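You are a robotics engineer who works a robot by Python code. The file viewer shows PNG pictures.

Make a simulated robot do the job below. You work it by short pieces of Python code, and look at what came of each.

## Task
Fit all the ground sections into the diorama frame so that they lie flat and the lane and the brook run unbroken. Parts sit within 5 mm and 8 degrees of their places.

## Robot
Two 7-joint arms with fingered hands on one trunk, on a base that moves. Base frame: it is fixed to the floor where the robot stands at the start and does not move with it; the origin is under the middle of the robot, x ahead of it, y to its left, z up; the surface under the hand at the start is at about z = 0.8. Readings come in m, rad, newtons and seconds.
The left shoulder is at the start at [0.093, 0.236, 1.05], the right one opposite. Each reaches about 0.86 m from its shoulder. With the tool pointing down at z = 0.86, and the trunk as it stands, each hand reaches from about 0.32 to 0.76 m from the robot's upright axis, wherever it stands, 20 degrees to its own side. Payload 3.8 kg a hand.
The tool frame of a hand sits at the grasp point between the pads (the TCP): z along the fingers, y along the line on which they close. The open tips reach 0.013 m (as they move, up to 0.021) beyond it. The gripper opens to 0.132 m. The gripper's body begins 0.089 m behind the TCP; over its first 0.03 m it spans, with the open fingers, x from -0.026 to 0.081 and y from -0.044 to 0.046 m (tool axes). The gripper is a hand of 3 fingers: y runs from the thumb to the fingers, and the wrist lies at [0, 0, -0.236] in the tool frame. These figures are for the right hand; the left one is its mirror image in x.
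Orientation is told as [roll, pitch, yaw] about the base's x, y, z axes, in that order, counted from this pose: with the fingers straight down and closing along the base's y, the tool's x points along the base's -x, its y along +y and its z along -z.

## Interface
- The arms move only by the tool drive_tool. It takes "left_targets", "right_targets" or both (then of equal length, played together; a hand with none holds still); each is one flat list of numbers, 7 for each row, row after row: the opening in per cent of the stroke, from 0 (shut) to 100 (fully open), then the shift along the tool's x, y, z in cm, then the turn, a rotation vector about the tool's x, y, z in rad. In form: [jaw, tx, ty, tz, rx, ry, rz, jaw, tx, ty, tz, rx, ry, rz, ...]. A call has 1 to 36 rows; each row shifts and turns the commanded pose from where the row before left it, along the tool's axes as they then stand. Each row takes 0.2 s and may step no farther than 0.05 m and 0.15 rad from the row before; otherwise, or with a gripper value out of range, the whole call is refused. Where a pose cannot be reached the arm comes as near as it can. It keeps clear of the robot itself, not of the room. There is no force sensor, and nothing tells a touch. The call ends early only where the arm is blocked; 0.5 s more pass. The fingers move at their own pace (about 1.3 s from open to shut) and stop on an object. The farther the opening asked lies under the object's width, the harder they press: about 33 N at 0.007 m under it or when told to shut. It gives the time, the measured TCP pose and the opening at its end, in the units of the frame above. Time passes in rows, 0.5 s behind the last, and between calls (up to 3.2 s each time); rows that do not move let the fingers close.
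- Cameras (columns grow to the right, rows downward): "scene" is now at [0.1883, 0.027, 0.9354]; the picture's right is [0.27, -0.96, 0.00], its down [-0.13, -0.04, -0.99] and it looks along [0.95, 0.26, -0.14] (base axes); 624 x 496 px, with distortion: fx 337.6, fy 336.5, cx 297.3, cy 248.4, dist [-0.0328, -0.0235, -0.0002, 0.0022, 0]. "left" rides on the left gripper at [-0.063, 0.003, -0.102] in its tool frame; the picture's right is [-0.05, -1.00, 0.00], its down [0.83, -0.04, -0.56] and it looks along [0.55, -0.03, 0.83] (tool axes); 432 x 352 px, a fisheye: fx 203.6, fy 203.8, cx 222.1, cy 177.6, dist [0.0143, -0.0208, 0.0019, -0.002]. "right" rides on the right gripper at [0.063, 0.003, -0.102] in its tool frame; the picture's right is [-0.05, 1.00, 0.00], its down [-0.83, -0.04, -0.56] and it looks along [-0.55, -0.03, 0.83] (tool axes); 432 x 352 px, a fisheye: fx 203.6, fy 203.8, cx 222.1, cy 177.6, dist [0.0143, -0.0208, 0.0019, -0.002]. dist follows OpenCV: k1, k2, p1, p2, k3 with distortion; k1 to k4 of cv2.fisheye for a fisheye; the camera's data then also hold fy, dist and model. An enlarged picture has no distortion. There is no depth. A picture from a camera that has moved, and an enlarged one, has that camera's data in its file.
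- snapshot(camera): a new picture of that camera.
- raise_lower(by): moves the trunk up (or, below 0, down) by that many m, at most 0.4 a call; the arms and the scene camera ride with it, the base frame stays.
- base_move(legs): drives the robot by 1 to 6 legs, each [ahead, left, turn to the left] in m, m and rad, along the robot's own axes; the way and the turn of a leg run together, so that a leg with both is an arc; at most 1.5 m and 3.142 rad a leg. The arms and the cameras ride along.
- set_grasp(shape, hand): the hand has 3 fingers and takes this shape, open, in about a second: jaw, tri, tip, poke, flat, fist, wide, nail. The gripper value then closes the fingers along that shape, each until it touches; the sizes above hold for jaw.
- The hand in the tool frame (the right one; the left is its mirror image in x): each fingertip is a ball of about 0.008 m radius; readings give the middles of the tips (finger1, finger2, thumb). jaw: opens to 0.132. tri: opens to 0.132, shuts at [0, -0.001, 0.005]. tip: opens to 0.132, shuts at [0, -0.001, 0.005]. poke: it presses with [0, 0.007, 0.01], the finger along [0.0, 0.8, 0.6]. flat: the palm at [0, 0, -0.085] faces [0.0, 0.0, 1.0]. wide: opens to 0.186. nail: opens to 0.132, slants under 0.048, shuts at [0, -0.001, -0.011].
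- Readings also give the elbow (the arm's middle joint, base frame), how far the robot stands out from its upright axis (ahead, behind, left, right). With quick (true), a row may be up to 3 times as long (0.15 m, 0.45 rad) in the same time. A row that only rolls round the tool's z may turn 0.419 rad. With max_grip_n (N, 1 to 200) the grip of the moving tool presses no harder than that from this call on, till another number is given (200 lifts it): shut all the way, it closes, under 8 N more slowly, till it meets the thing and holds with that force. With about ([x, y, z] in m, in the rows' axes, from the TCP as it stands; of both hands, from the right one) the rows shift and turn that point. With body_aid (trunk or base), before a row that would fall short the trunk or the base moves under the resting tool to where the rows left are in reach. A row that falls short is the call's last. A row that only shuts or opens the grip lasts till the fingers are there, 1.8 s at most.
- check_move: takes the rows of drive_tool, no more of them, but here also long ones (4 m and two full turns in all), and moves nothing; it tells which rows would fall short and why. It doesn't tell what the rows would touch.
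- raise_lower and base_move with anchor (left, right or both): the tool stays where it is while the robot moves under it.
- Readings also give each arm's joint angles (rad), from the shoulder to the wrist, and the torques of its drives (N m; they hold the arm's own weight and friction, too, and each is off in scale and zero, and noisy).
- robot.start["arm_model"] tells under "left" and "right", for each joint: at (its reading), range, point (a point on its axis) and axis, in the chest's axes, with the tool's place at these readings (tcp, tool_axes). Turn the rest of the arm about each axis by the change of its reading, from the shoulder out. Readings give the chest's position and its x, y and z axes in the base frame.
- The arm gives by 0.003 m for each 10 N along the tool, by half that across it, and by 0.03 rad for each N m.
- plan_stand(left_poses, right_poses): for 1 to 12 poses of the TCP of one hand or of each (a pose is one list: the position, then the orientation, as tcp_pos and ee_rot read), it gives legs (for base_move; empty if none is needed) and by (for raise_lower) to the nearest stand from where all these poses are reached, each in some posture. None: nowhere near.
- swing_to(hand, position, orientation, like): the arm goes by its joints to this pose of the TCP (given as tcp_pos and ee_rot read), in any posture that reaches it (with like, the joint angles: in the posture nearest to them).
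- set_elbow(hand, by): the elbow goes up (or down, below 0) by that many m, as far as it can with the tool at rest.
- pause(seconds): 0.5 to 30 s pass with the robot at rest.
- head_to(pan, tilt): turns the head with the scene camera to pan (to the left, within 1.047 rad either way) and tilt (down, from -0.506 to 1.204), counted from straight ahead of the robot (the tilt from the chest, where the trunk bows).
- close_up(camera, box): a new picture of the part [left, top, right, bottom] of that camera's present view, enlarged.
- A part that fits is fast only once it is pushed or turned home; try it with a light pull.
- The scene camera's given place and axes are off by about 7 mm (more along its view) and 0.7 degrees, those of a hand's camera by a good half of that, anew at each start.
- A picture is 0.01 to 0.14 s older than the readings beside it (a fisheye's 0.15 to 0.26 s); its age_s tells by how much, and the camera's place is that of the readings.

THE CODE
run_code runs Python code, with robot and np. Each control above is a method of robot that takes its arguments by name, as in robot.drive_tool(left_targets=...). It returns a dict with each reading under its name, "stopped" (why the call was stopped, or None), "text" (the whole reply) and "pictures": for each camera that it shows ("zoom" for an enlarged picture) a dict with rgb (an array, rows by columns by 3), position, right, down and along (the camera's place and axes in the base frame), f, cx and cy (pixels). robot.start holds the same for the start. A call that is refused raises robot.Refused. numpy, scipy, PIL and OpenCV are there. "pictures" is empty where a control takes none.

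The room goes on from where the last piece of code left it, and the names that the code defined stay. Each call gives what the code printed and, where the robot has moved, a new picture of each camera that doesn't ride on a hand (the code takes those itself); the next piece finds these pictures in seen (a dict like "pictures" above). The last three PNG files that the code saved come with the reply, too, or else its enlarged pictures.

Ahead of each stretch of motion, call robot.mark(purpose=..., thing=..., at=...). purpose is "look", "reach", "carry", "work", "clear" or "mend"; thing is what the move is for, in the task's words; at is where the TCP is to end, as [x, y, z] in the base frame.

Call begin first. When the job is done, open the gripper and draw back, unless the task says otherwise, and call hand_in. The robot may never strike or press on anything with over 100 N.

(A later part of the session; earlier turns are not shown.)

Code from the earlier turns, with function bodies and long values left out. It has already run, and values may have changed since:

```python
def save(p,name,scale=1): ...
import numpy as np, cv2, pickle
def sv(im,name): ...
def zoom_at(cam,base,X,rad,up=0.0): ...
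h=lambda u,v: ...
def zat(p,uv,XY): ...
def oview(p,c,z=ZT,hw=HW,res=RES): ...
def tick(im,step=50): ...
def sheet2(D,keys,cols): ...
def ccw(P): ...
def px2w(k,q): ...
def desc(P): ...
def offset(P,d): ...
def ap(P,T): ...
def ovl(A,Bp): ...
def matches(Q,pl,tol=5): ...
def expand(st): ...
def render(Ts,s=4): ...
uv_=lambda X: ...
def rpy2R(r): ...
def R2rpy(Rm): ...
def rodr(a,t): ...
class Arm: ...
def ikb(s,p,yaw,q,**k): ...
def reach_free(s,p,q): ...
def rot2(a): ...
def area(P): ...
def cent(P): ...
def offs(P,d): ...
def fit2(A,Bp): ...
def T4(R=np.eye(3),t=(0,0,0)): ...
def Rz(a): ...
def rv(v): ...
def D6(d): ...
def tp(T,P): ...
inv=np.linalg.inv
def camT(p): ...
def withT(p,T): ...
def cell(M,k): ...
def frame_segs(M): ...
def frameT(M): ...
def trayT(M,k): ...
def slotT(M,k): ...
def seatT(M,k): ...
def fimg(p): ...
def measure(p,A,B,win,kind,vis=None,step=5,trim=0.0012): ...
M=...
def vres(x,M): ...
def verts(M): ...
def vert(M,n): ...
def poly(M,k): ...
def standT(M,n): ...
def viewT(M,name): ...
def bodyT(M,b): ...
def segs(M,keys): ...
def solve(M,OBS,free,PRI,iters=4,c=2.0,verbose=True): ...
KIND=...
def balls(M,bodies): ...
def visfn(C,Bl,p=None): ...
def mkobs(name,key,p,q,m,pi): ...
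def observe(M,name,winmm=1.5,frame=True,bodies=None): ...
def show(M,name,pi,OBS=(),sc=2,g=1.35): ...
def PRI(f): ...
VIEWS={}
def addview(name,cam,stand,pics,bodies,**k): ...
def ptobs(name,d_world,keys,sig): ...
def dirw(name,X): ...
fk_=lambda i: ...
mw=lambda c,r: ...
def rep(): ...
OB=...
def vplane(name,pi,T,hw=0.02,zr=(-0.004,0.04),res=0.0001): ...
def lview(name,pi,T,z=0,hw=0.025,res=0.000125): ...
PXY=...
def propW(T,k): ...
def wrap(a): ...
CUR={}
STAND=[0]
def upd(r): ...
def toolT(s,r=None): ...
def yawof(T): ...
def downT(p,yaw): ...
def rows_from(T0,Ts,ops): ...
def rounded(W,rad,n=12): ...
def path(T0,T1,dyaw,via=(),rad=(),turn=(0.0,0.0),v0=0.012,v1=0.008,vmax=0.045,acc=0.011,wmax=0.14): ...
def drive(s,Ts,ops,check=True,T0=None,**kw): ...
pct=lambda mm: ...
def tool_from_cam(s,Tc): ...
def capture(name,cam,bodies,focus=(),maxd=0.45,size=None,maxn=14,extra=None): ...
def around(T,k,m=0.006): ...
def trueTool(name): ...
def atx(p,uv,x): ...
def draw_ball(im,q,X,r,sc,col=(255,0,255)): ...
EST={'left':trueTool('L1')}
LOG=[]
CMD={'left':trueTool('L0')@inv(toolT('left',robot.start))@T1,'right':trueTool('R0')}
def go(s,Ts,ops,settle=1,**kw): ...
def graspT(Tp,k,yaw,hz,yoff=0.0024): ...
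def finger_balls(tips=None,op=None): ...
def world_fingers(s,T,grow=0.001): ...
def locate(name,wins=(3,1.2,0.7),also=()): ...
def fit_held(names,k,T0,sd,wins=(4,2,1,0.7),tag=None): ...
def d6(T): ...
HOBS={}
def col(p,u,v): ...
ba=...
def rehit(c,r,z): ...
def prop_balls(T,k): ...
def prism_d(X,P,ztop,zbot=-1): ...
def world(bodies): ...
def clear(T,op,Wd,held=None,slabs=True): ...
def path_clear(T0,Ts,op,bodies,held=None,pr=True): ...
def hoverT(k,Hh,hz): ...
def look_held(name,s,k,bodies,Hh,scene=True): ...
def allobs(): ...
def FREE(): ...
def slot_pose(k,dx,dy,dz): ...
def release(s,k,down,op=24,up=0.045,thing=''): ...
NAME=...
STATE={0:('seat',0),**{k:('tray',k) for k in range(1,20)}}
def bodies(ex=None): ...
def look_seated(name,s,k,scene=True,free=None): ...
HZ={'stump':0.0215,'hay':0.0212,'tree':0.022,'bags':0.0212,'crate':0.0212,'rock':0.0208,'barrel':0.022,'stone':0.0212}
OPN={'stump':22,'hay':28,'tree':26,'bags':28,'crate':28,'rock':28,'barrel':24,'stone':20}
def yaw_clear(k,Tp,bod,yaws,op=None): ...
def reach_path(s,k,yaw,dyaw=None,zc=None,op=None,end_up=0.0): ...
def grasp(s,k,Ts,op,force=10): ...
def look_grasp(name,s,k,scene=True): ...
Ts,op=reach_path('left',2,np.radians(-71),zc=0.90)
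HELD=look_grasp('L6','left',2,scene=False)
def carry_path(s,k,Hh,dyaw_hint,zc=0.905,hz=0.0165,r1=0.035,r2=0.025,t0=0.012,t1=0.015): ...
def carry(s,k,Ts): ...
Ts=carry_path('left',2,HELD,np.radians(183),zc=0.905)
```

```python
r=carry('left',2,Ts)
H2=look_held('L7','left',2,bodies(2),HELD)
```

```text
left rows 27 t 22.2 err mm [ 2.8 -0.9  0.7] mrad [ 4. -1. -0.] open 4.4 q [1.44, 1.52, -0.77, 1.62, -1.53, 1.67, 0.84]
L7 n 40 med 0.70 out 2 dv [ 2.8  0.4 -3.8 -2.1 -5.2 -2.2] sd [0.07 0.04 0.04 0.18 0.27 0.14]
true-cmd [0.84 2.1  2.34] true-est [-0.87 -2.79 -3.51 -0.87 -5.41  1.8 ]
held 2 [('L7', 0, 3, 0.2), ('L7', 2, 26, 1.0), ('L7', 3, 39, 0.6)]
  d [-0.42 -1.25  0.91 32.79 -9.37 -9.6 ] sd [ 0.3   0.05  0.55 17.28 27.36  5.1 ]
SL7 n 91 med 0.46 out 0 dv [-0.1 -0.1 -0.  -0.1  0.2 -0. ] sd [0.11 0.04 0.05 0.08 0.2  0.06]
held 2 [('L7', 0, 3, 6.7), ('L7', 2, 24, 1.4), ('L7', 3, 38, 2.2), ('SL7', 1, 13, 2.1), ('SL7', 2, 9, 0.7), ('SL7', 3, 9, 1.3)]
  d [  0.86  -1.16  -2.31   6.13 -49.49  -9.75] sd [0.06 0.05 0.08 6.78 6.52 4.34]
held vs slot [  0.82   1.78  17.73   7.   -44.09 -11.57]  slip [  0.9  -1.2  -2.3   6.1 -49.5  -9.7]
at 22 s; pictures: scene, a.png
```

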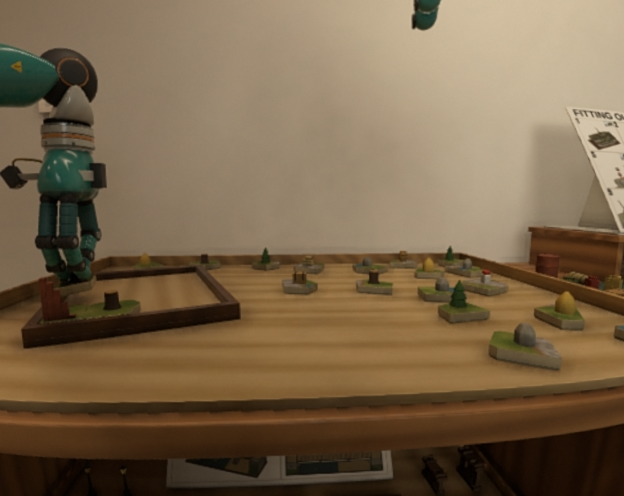

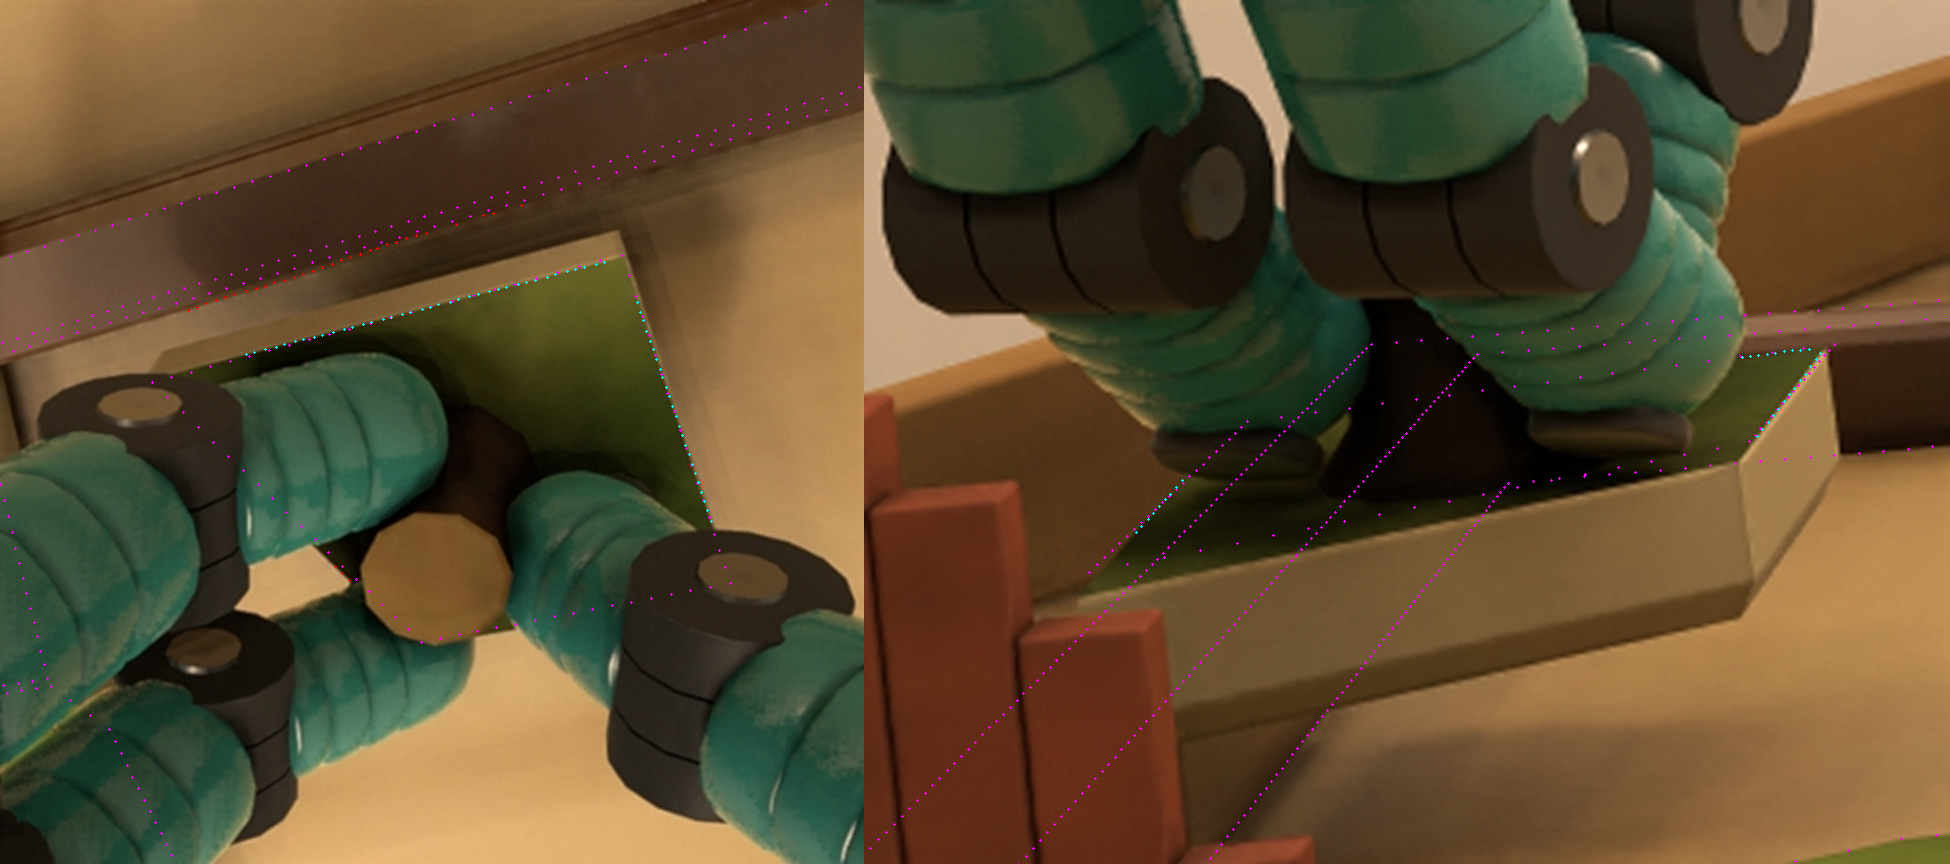

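```python
def gallery(name,fn,O=None,sc=1.1,cols=4,idx=None):
    O=allobs() if O is None else O; n=len(VIEWS[name]['pics']); ims=[show(M,name,i,O,sc) for i in (idx or range(min(n,12)))]
    while len(ims)%cols: ims.append(ims[0]*0)
    sv(np.vstack([np.hstack(ims[i:i+cols]) for i in range(0,len(ims),cols)]),fn)
gallery('L7','a.png'); save(VIEWS['L7']['base'],'b.png',2)
print([(o['key'],round(float(o['r'].mean()),1)) for o in OB['L7']])
print(tool_from_cam('left',VIEWS['L7']['T'])[:3,3],CUR['left_tcp_pos'],trueTool('L7')[:3,3],Ts[-1][:3,3],VIEWS['L7']['base']['age_s'])
```

```text
[((('seat', 0), 2), -0.5), ((('seat', 0), 3), 1.3), ((('seat', 1), 2), -0.2), ((('tray', 3), 2), -0.8), ((('tray', 3), 5), 0.2), ((('tray', 4), 0), 3.4), ((('tray', 4), 1), 0.5), ((('tray', 4), 2), -2.3), ((('tray', 4), 3), 0.4), ((('tray', 5), 0), -0.3), ((('tray', 5), 3), 0.3), ((('tray', 5), 4), 0.2), ((('tray', 7), 0), 1.1), ((('tray', 7), 1), 0.6), ((('tray', 7), 2), -0.2), ((('tray', 7), 3), -2.7), ((('tray', 7), 4), 0.2), (('frame', ('ot', 0)), -0.8), (('frame', ('ib', 0)), -0.8), (('frame', ('ot', 1)), 1.0), (('frame', ('ot', 1)), -0.8), (('frame', ('ot', 1)), -0.7), (('frame', ('ot', 1)), -0.2), (('frame', ('ib', 1)), 1.0), (('frame', ('ib', 1)), 2.0), (('frame', ('ib', 1)), 0.4), (('frame', ('ib', 1)), 0.3), (('frame', ('ib', 1)), 0.9), (('frame', ('ot', 2)), -0.2), (('frame', ('ot', 2)), -0.3), (('frame', ('ot', 2)), -0.7), (('frame', ('ot', 2)), -0.1), (('frame', ('ib', 2)), 0.5), (('frame', ('ib', 2)), 0.5), (('frame', ('ib', 2)), 0.2), (('frame', ('ib', 2)), 0.4), (('frame', ('im', 3)), 3.6), (('frame', ('im', 3)), 0.2), (('frame', ('im', 3)), -0.7), (('frame', ('im', 3)), -0.4)]
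[0.52394032 0.4127364  0.86046398] [0.5257, 0.4123, 0.8611] [0.5252198  0.41506041 0.86396366] [0.52294085 0.41323711 0.86044356] 0.235
at 22 s; pictures: a.png, b.png
```

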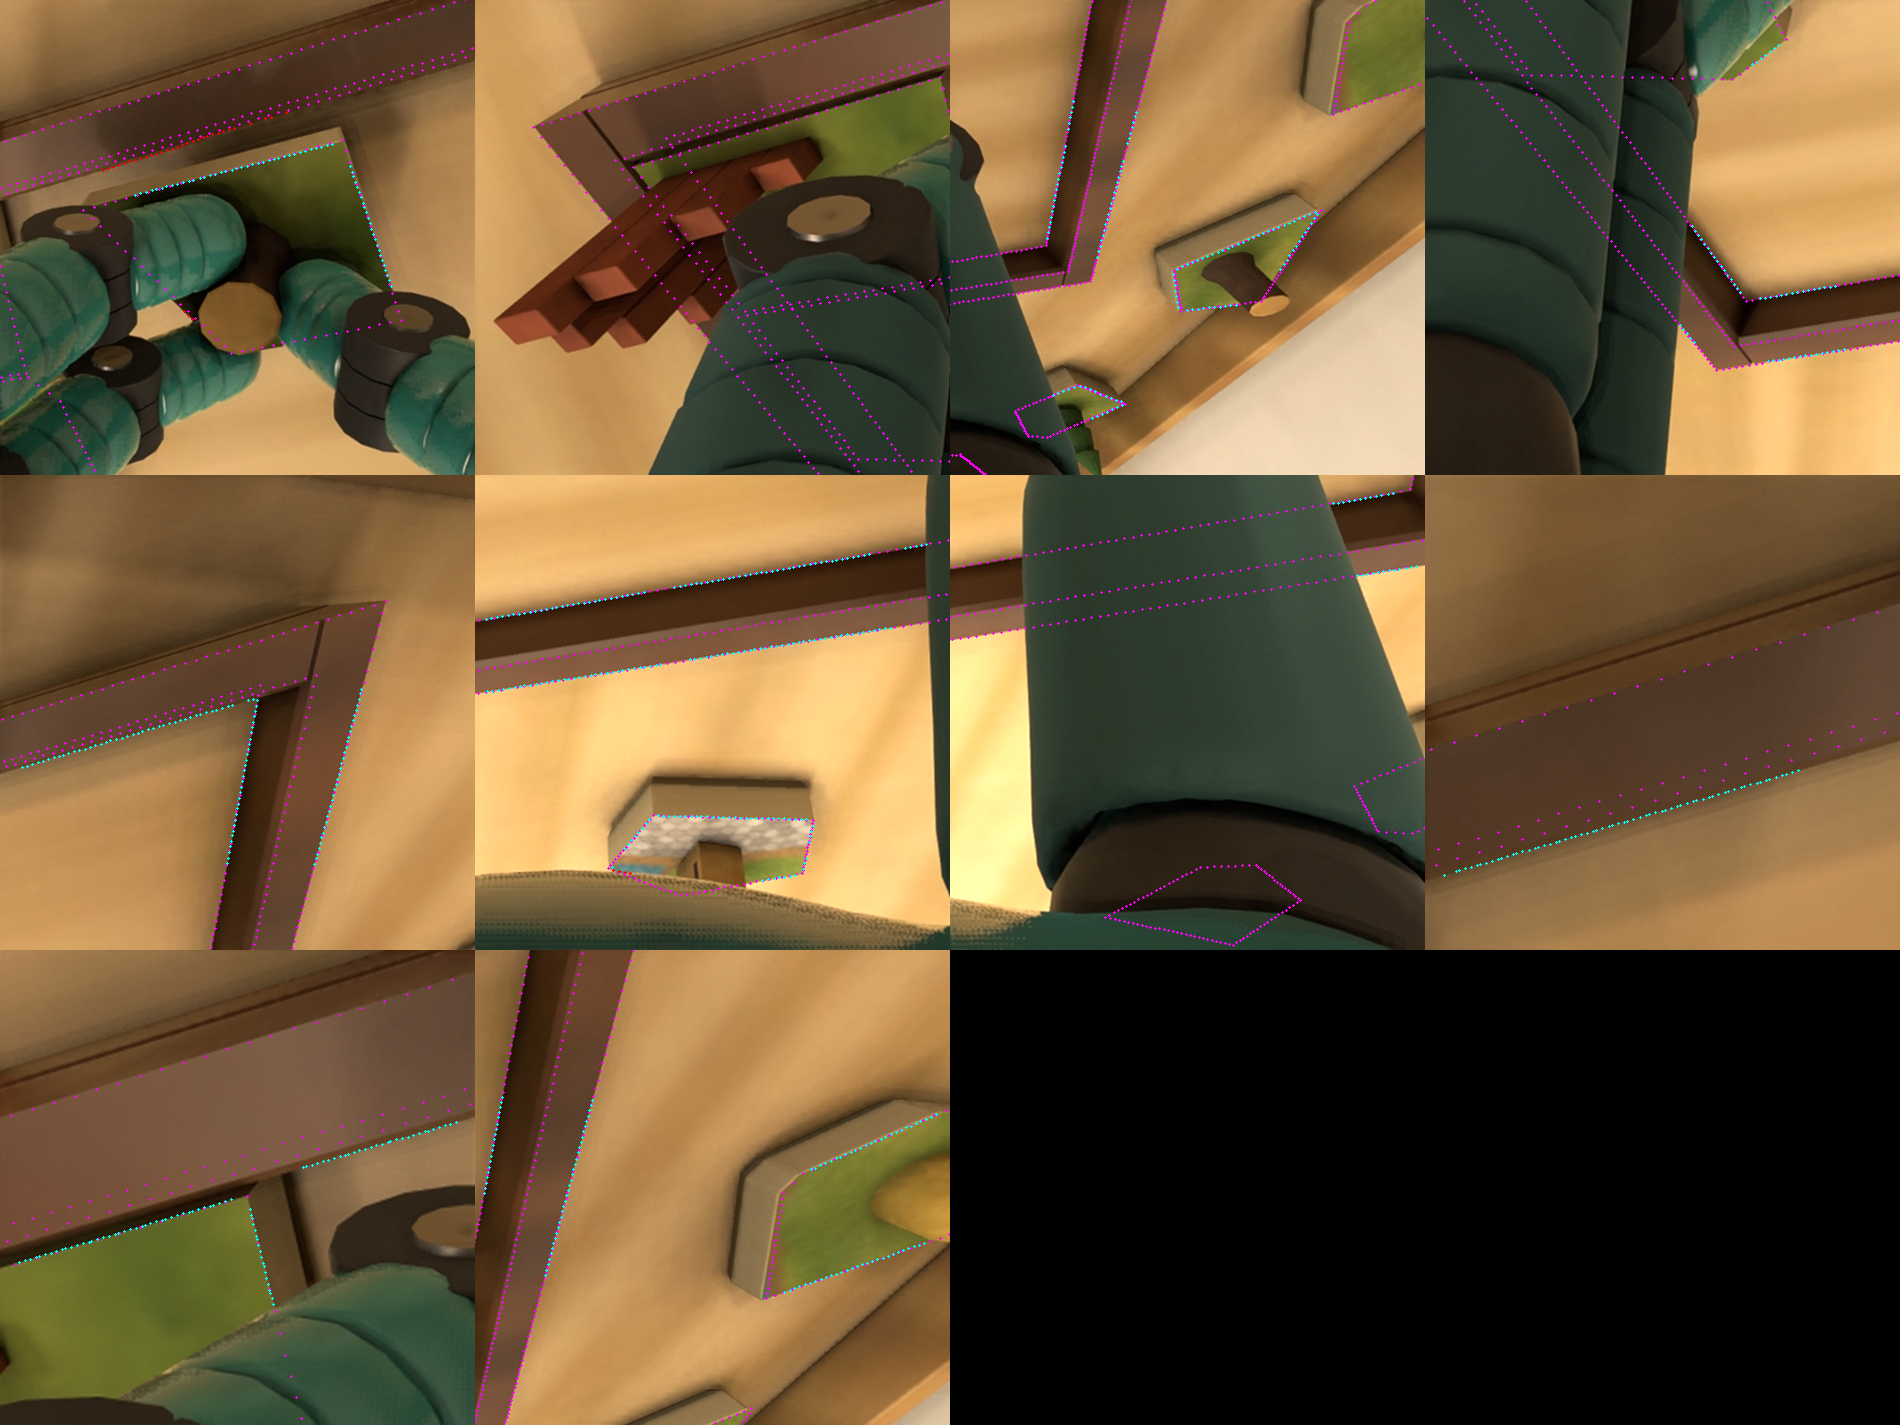

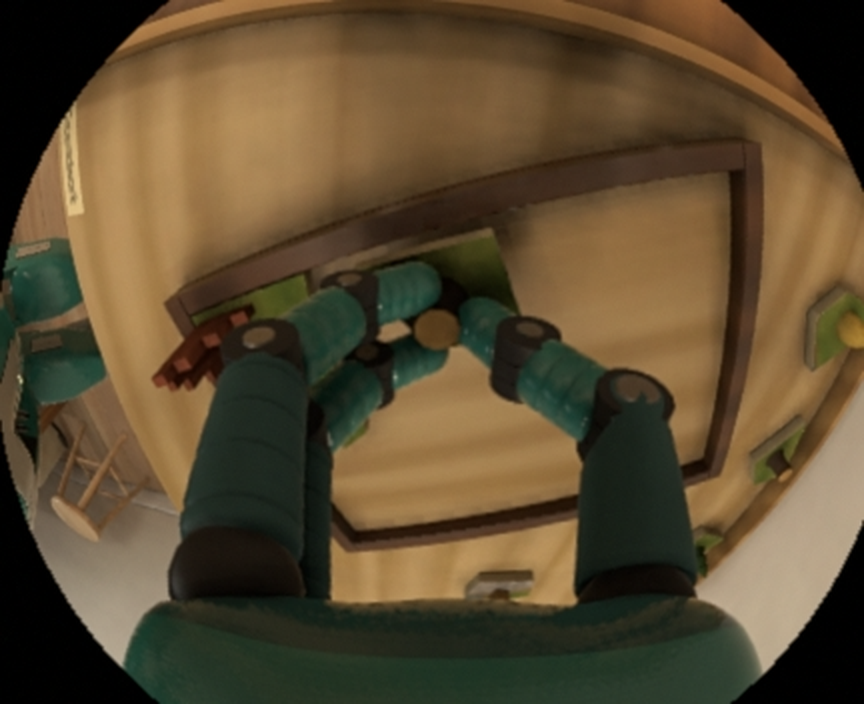

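```python
ba=ba.replace("            if not np.isfinite(ppm) or ppm>60: continue","            if key[0][0]=='held': dd=proj(q,mid+[0,0,1e-3])-uv[1]; ppm=np.hypot(ppm,t[0]*dd[1]-t[1]*dd[0])\n            if not np.isfinite(ppm) or ppm>60: continue")
open('ba.py','w').write(ba); exec(ba)
print(CUR['time_s'],CUR['left_tcp_pos']); r=upd(robot.pause(seconds=0.5)); print(r['time_s'],r['left_tcp_pos'],r['left_ee_rot'],r['chest position'])
for n in ('L7',): OB.pop(n); HOBS.pop(n)
EST['left']=Ts[-1]
H2=look_held('L8','left',2,bodies(2),HELD)
```

```text
22.2 [0.5257, 0.4123, 0.8611]
22.7 [0.5257, 0.4123, 0.8616] [-0.007, -0.004, 1.944] [0.0452, 0.0002, 1.0527]
L8 n 39 med 0.75 out 2 dv [ 2.  -1.8 -0.4 -2.5  2.3 -0.1] sd [0.07 0.05 0.04 0.19 0.28 0.14]
true-cmd [ 1.07  2.08 -1.24] true-est [-0.77 -2.99  0.07  7.37 -4.62  0.21]
held 2 [('L8', 0, 3, 0.2), ('L8', 2, 23, 1.1), ('L8', 3, 39, 0.6)]
  d [-0.42 -1.3   0.79 34.   -7.99 -9.3 ] sd [ 0.3   0.06  0.56 18.21 27.36  5.61]
SL8 n 92 med 0.44 out 0 dv [-0.1 -0.1 -0.  -0.   0.2 -0. ] sd [0.11 0.04 0.05 0.08 0.2  0.06]
held 2 [('L8', 0, 3, 1.1), ('L8', 2, 23, 2.0), ('L8', 3, 40, 0.3), ('SL8', 0, 58, 0.8), ('SL8', 1, 15, 0.9), ('SL8', 2, 3, 0.4), ('SL8', 3, 9, 0.4)]
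  d [ -0.3   -1.22   0.93  35.71 -35.99 -11.4 ] sd [0.04 0.05 0.05 3.1  3.99 3.31]
held vs slot [ -0.09   2.03  17.37  44.17 -33.99 -11.79]  slip [ -0.3  -1.2   0.9  35.7 -36.  -11.4]
at 23 s; pictures: scene, a.png
```

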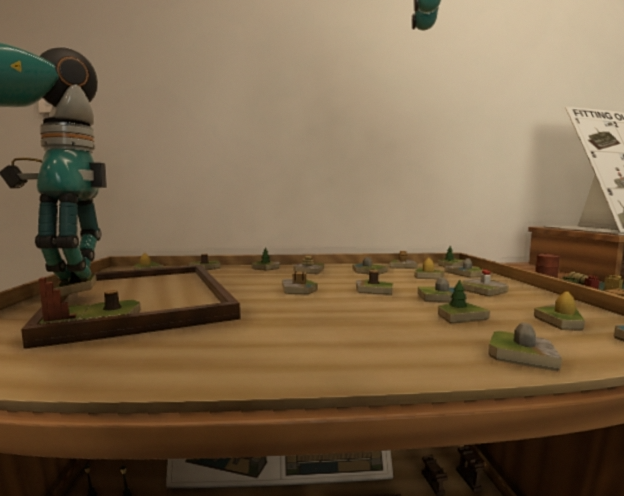

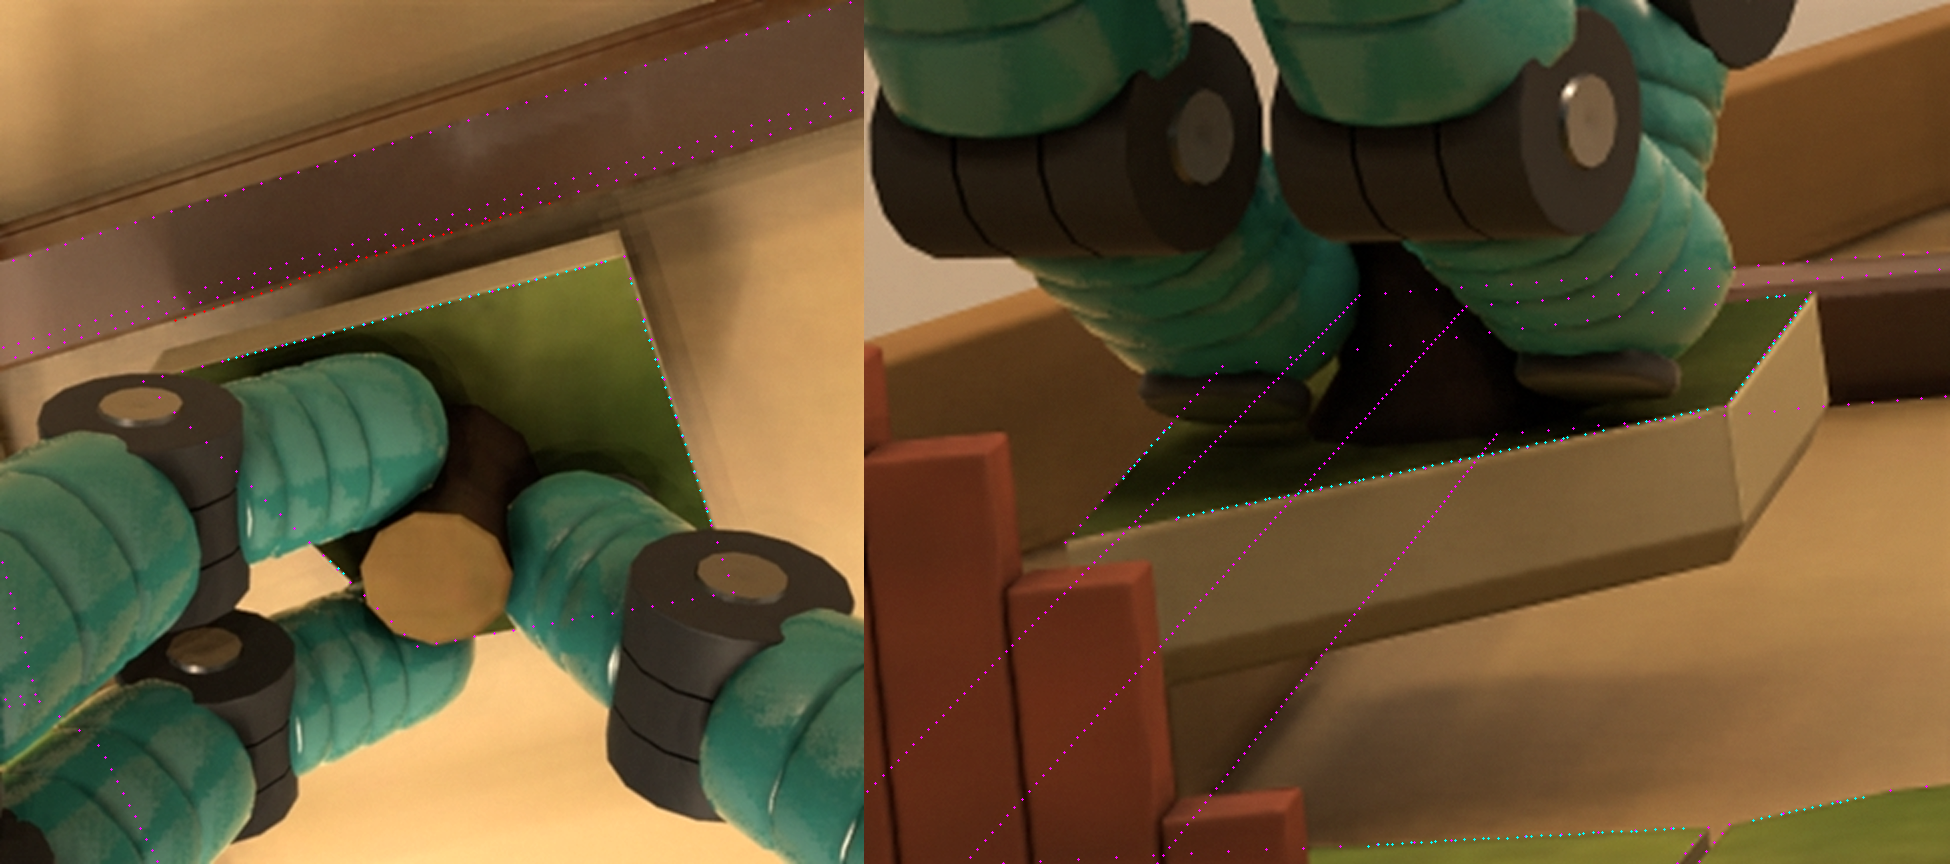

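```python
STALE={'L1','L3','L4','L5','L6','L7','L2'}
ba=ba.replace("    if f[:3]=='dv_': return 0,","    if f[:3]=='dv_' and f[3:] in STALE: return 0,np.array([.002]*3+[.005]*3)\n    if f[:3]=='dv_': return 0,"); open('ba.py','w').write(ba); exec(ba)
for n in ('L3','L4'): HOBS[n]=[o for o in HOBS[n] if o['view']==n]
SD=solve(M,allobs(),FREE(),PRI,iters=2); rep(); print({n:((M['dv_'+n]*1000).round(1).tolist()) for n in VIEWS if n[0]=='L'})
def rebase(s,name,k):
    global HELD
    EST[s]=trueTool(name); Th=bodyT(M,('held',k,name)); HELD=inv(EST[s])@Th; print('held vs slot',(d6(inv(slotT(M,k))@Th)*1000).round(2))
rebase('left','L8',2)
def settle(): return upd(robot.pause(seconds=0.5))
Ts=[slot_pose(2,0.0003,0.0,z_) for z_ in (0.0155,0.013,0.010,0.0065,0.003,0.0012)]
robot.mark(purpose='carry',thing=NAME[2],at=[float(x) for x in Ts[-1][:3,3]])
r=go('left',Ts,0,settle=0); settle()
H2=look_held('L9','left',2,bodies(2),HELD)
```

```text
obs 1103 med 0.35 out 4
WH [191.68 252.32] +- [0.38 0.5 ]
gap [0.92] +- [0.04]
rim [-0.1  11.74  0.11] +- [0.06 0.04 0.04]
thick [12.02] +- [0.04]
zt [814.29] +- [0.53]
zf [822.27] +- [0.52]
frame [ 420.29  352.43 -865.3 ] +- [0.46 0.46 2.55]
mt_left [-1.04  0.21 -1.84 -4.   -2.45 -0.06] +- [0.51 0.56 0.71 1.17 1.77 2.31]
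mt_right [-2.78 -1.07  5.65  3.09 -1.7  -2.2 ] +- [1.13 1.19 1.21 1.87 2.23 2.61]
mt_scene [2.71 0.98 0.84 4.76 6.15 1.92] +- [1.12 0.59 1.11 0.71 2.6  0.78]
bev [1.58 2.41 0.  ] +- [0.14 0.14 0.04]
{'L0': [-0.2, 0.5, -0.4, 1.3, 0.6, 0.8], 'L1': [0.2, 1.2, -0.3, 0.9, -1.8, -1.0], 'L2': [-1.1, 0.1, 0.9, 1.2, 0.5, -0.1], 'L3': [-0.4, 0.3, -0.3, -1.9, -2.4, -1.1], 'L4': [-0.6, -0.2, -0.1, -0.5, -2.3, -0.3], 'L5': [-0.5, -0.3, 0.1, 0.9, -0.9, -0.3], 'L6': [-0.3, 0.2, 0.6, 0.3, 0.1, 0.9], 'L7': [2.8, 0.4, -3.8, -2.1, -5.2, -2.2], 'L8': [0.5, -0.6, 0.2, -2.0, 0.1, -0.5]}
held vs slot [-4.000e-02  2.090e+00  1.736e+01  4.393e+01 -3.367e+01 -1.194e+01]
left rows 6 t 24.2 err mm [ 2.2 -0.1  2.6] mrad [-5. -3. -1.] open 4.4 q [1.44, 1.48, -0.79, 1.57, -1.53, 1.7, 0.83]
L9 n 34 med 0.48 out 1 dv [ 1.9 -1.4  0.1 -1.7 -0.7 -1.1] sd [0.06 0.04 0.04 0.21 0.29 0.18]
true-cmd [ 0.93  0.68 -0.52] true-est [-0.07 -0.95 -0.6   1.18  3.17  3.75]
held 2 [('L9', 0, 3, 0.2), ('L9', 2, 26, 0.8), ('L9', 3, 40, 0.5)]
  d [-0.000e+00 -2.000e-02 -5.300e-01 -2.508e+01  6.490e+00 -3.650e+00] sd [ 0.28  0.06  0.59 19.45 27.11  5.6 ]
SL9 n 92 med 0.44 out 0 dv [-0.1 -0.1 -0.  -0.1  0.2 -0.1] sd [0.11 0.04 0.05 0.08 0.2  0.06]
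held 2 [('L9', 2, 27, 0.9), ('L9', 3, 40, 1.3), ('SL9', 0, 44, 0.2), ('SL9', 1, 14, 1.2), ('SL9', 2, 3, 0.5), ('SL9', 3, 3, 0.2)]
  d [-0.04 -0.02 -0.09 -2.31 -3.29  0.98] sd [0.05 0.07 0.06 3.05 3.81 4.16]
held vs slot [ 0.6   0.94  1.65 -2.33 -6.8  -2.65]  slip [-0.  -0.  -0.1 -2.3 -3.3  1. ]
at 25 s; pictures: scene, a.png
```

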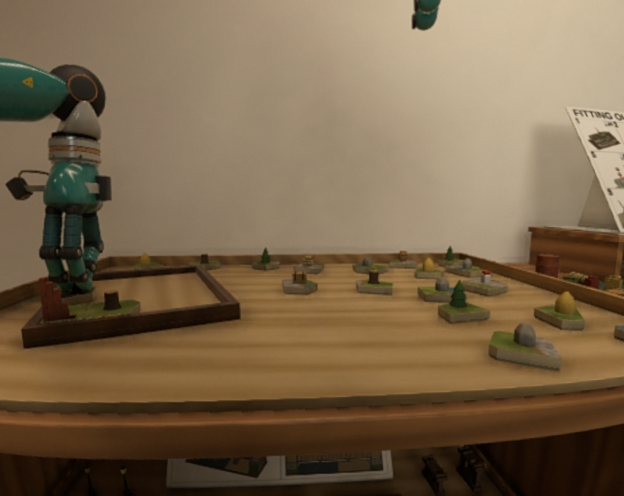

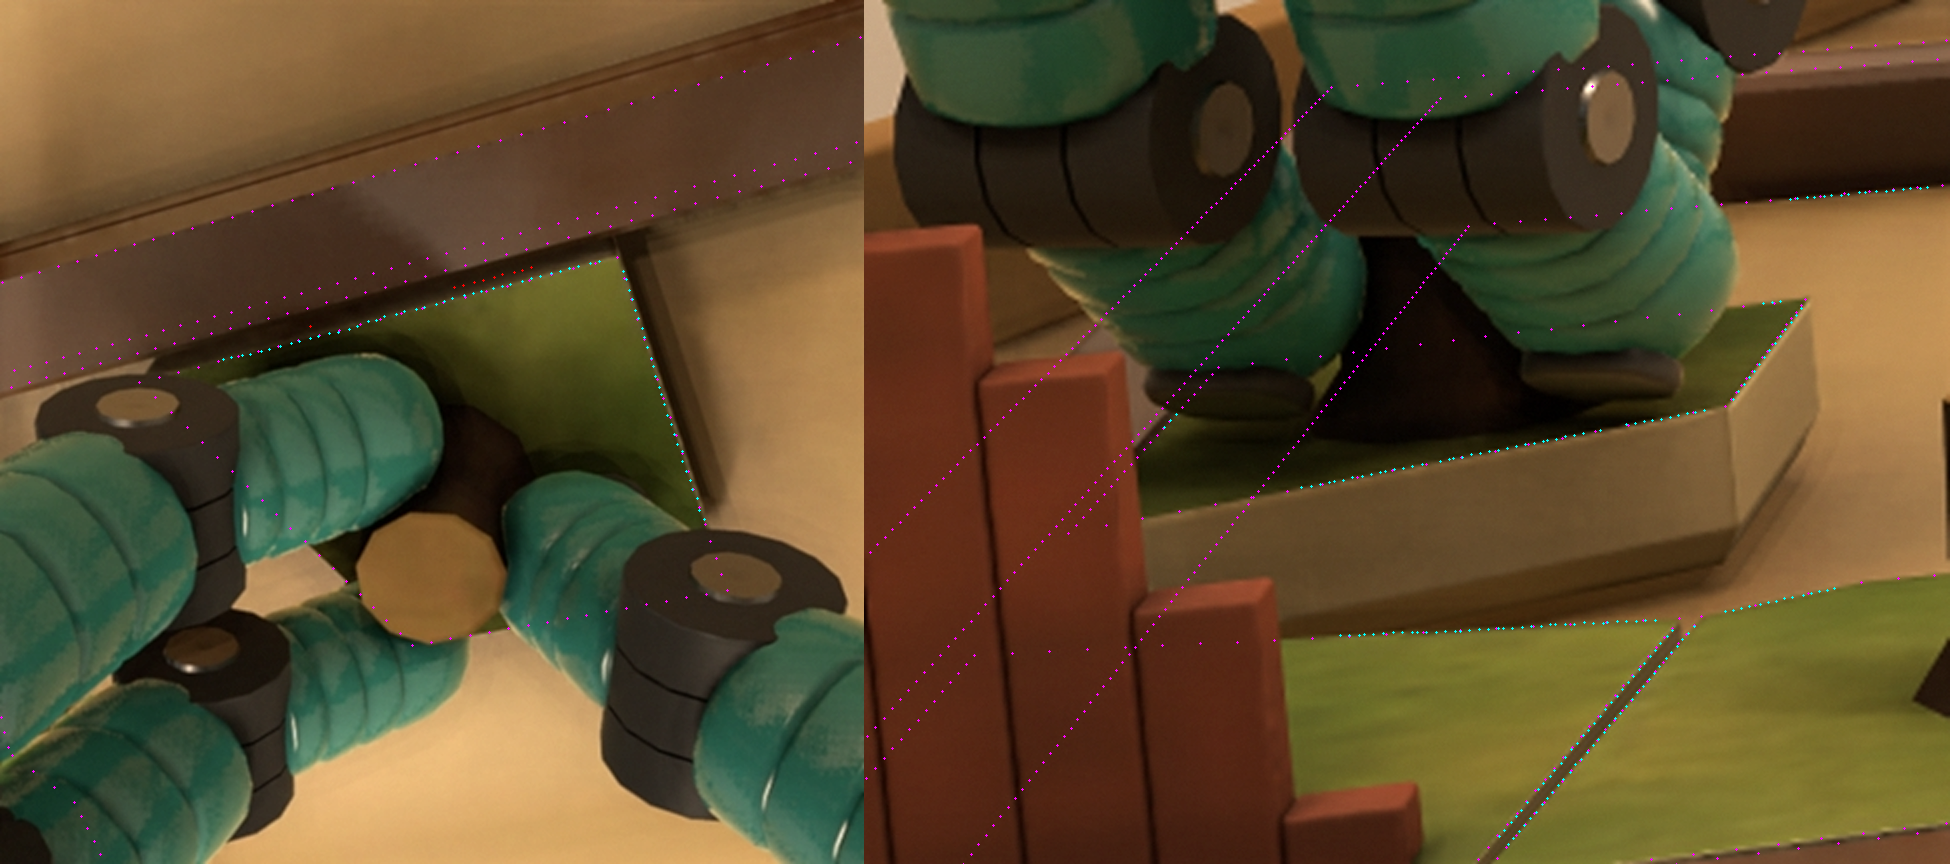

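```python
rebase('left','L9',2)
Ts=[slot_pose(2,0.0,0.0,z_) for z_ in (0.0009,0.0001)]
r=go('left',Ts,0,settle=0); settle()
H2=look_held('L10','left',2,bodies(2),HELD)
```

```text
held vs slot [ 0.6   0.94  1.65 -2.33 -6.8  -2.65]
left rows 2 t 25.4 err mm [ 1.1 -0.1  1.4] mrad [-1.  7.  6.] open 4.4 q [1.44, 1.47, -0.8, 1.56, -1.54, 1.71, 0.84]
L10 n 35 med 0.40 out 1 dv [ 1.6 -1.  -0.1  0.1  0.1 -0. ] sd [0.06 0.04 0.04 0.2  0.28 0.17]
true-cmd [ 1.41  0.59 -0.47] true-est [ 0.27 -0.4  -0.08 -7.61 -2.03 -6.13]
held 2 [('L10', 0, 3, 0.2), ('L10', 2, 25, 0.5), ('L10', 3, 38, 0.3)]
  d [  0.07   0.14  -0.4  -21.63   4.61  -9.01] sd [ 0.27  0.05  0.56 17.42 27.04  4.7 ]
SL10 n 93 med 0.48 out 0 dv [-0.1 -0.1 -0.  -0.1  0.2 -0.1] sd [0.11 0.04 0.05 0.08 0.2  0.06]
held 2 [('L10', 2, 27, 0.7), ('L10', 3, 39, 0.9), ('SL10', 0, 37, 0.6), ('SL10', 1, 14, 1.1), ('SL10', 2, 3, 0.5)]
  d [ 0.04  0.17 -0.04  0.22 -3.32 -3.73] sd [ 0.1   0.06  0.13  4.82 12.16  3.41]
held vs slot [ 0.33  0.31  0.13 -6.11  1.22  2.51]  slip [ 0.   0.2 -0.   0.2 -3.3 -3.7]
at 26 s; pictures: scene, a.png
```

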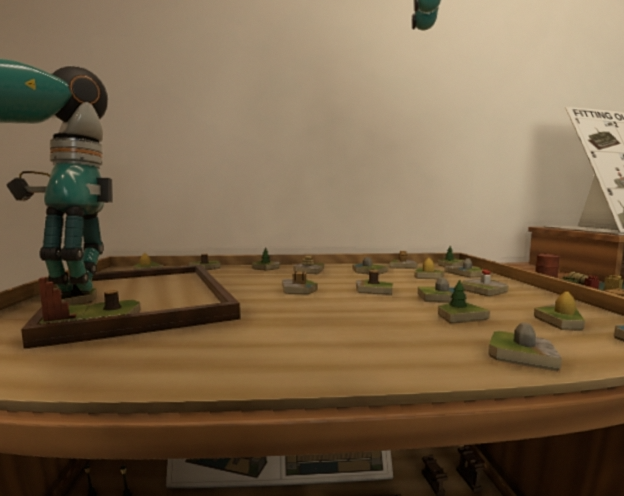

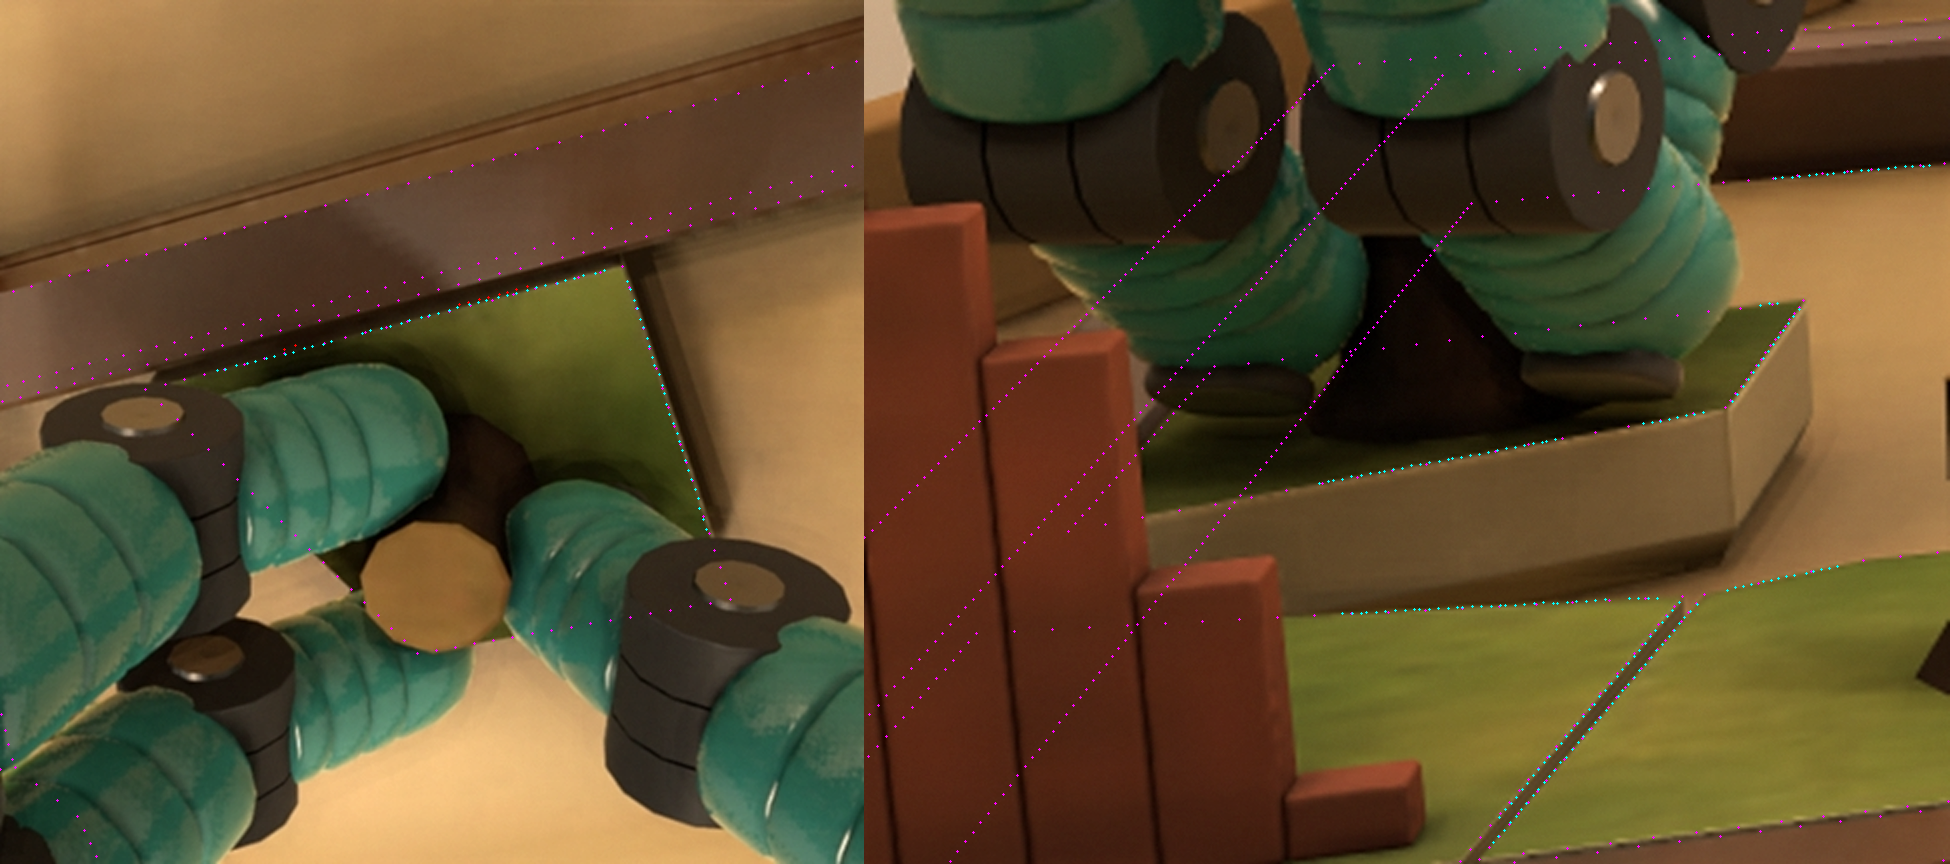

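```python
rebase('left','L10',2)
def go(s,Ts,ops,settle=1,**kw):
    if np.isscalar(ops): ops=[ops]*len(Ts)
    T0=EST[s]; r=drive(s,list(Ts),list(ops),T0=T0,**kw); CMD[s]=CMD[s]@inv(T0)@Ts[-1]; EST[s]=Ts[-1]
    if settle: r=upd(robot.pause(seconds=0.5))
    return r
r=release('left',2,0.0,op=22,up=0.05,thing=NAME[2])
look_seated('L11','left',2)
```

```text
held vs slot [ 0.33  0.31  0.13 -6.11  1.22  2.51]
left rows 5 t 28.2 err mm [-0.4 -0.4 -0.1] mrad [-0. -0. -0.] open 22.4 q [1.54, 1.48, -0.77, 1.53, -1.51, 1.82, 0.84]
L11 46 dv [ 1.6 -1.2 -0.4 -1.6  0.3  0.6] true-cmd [ 2.03  1.31 -0.04] true-est [-0.54 -0.75 -0.45  0.15  0.29  0.41]
s_2 [ 0.32  1.3  17.81] sd [0.04 0.07 2.61]
out []
at 29 s; pictures: scene, a.png
```

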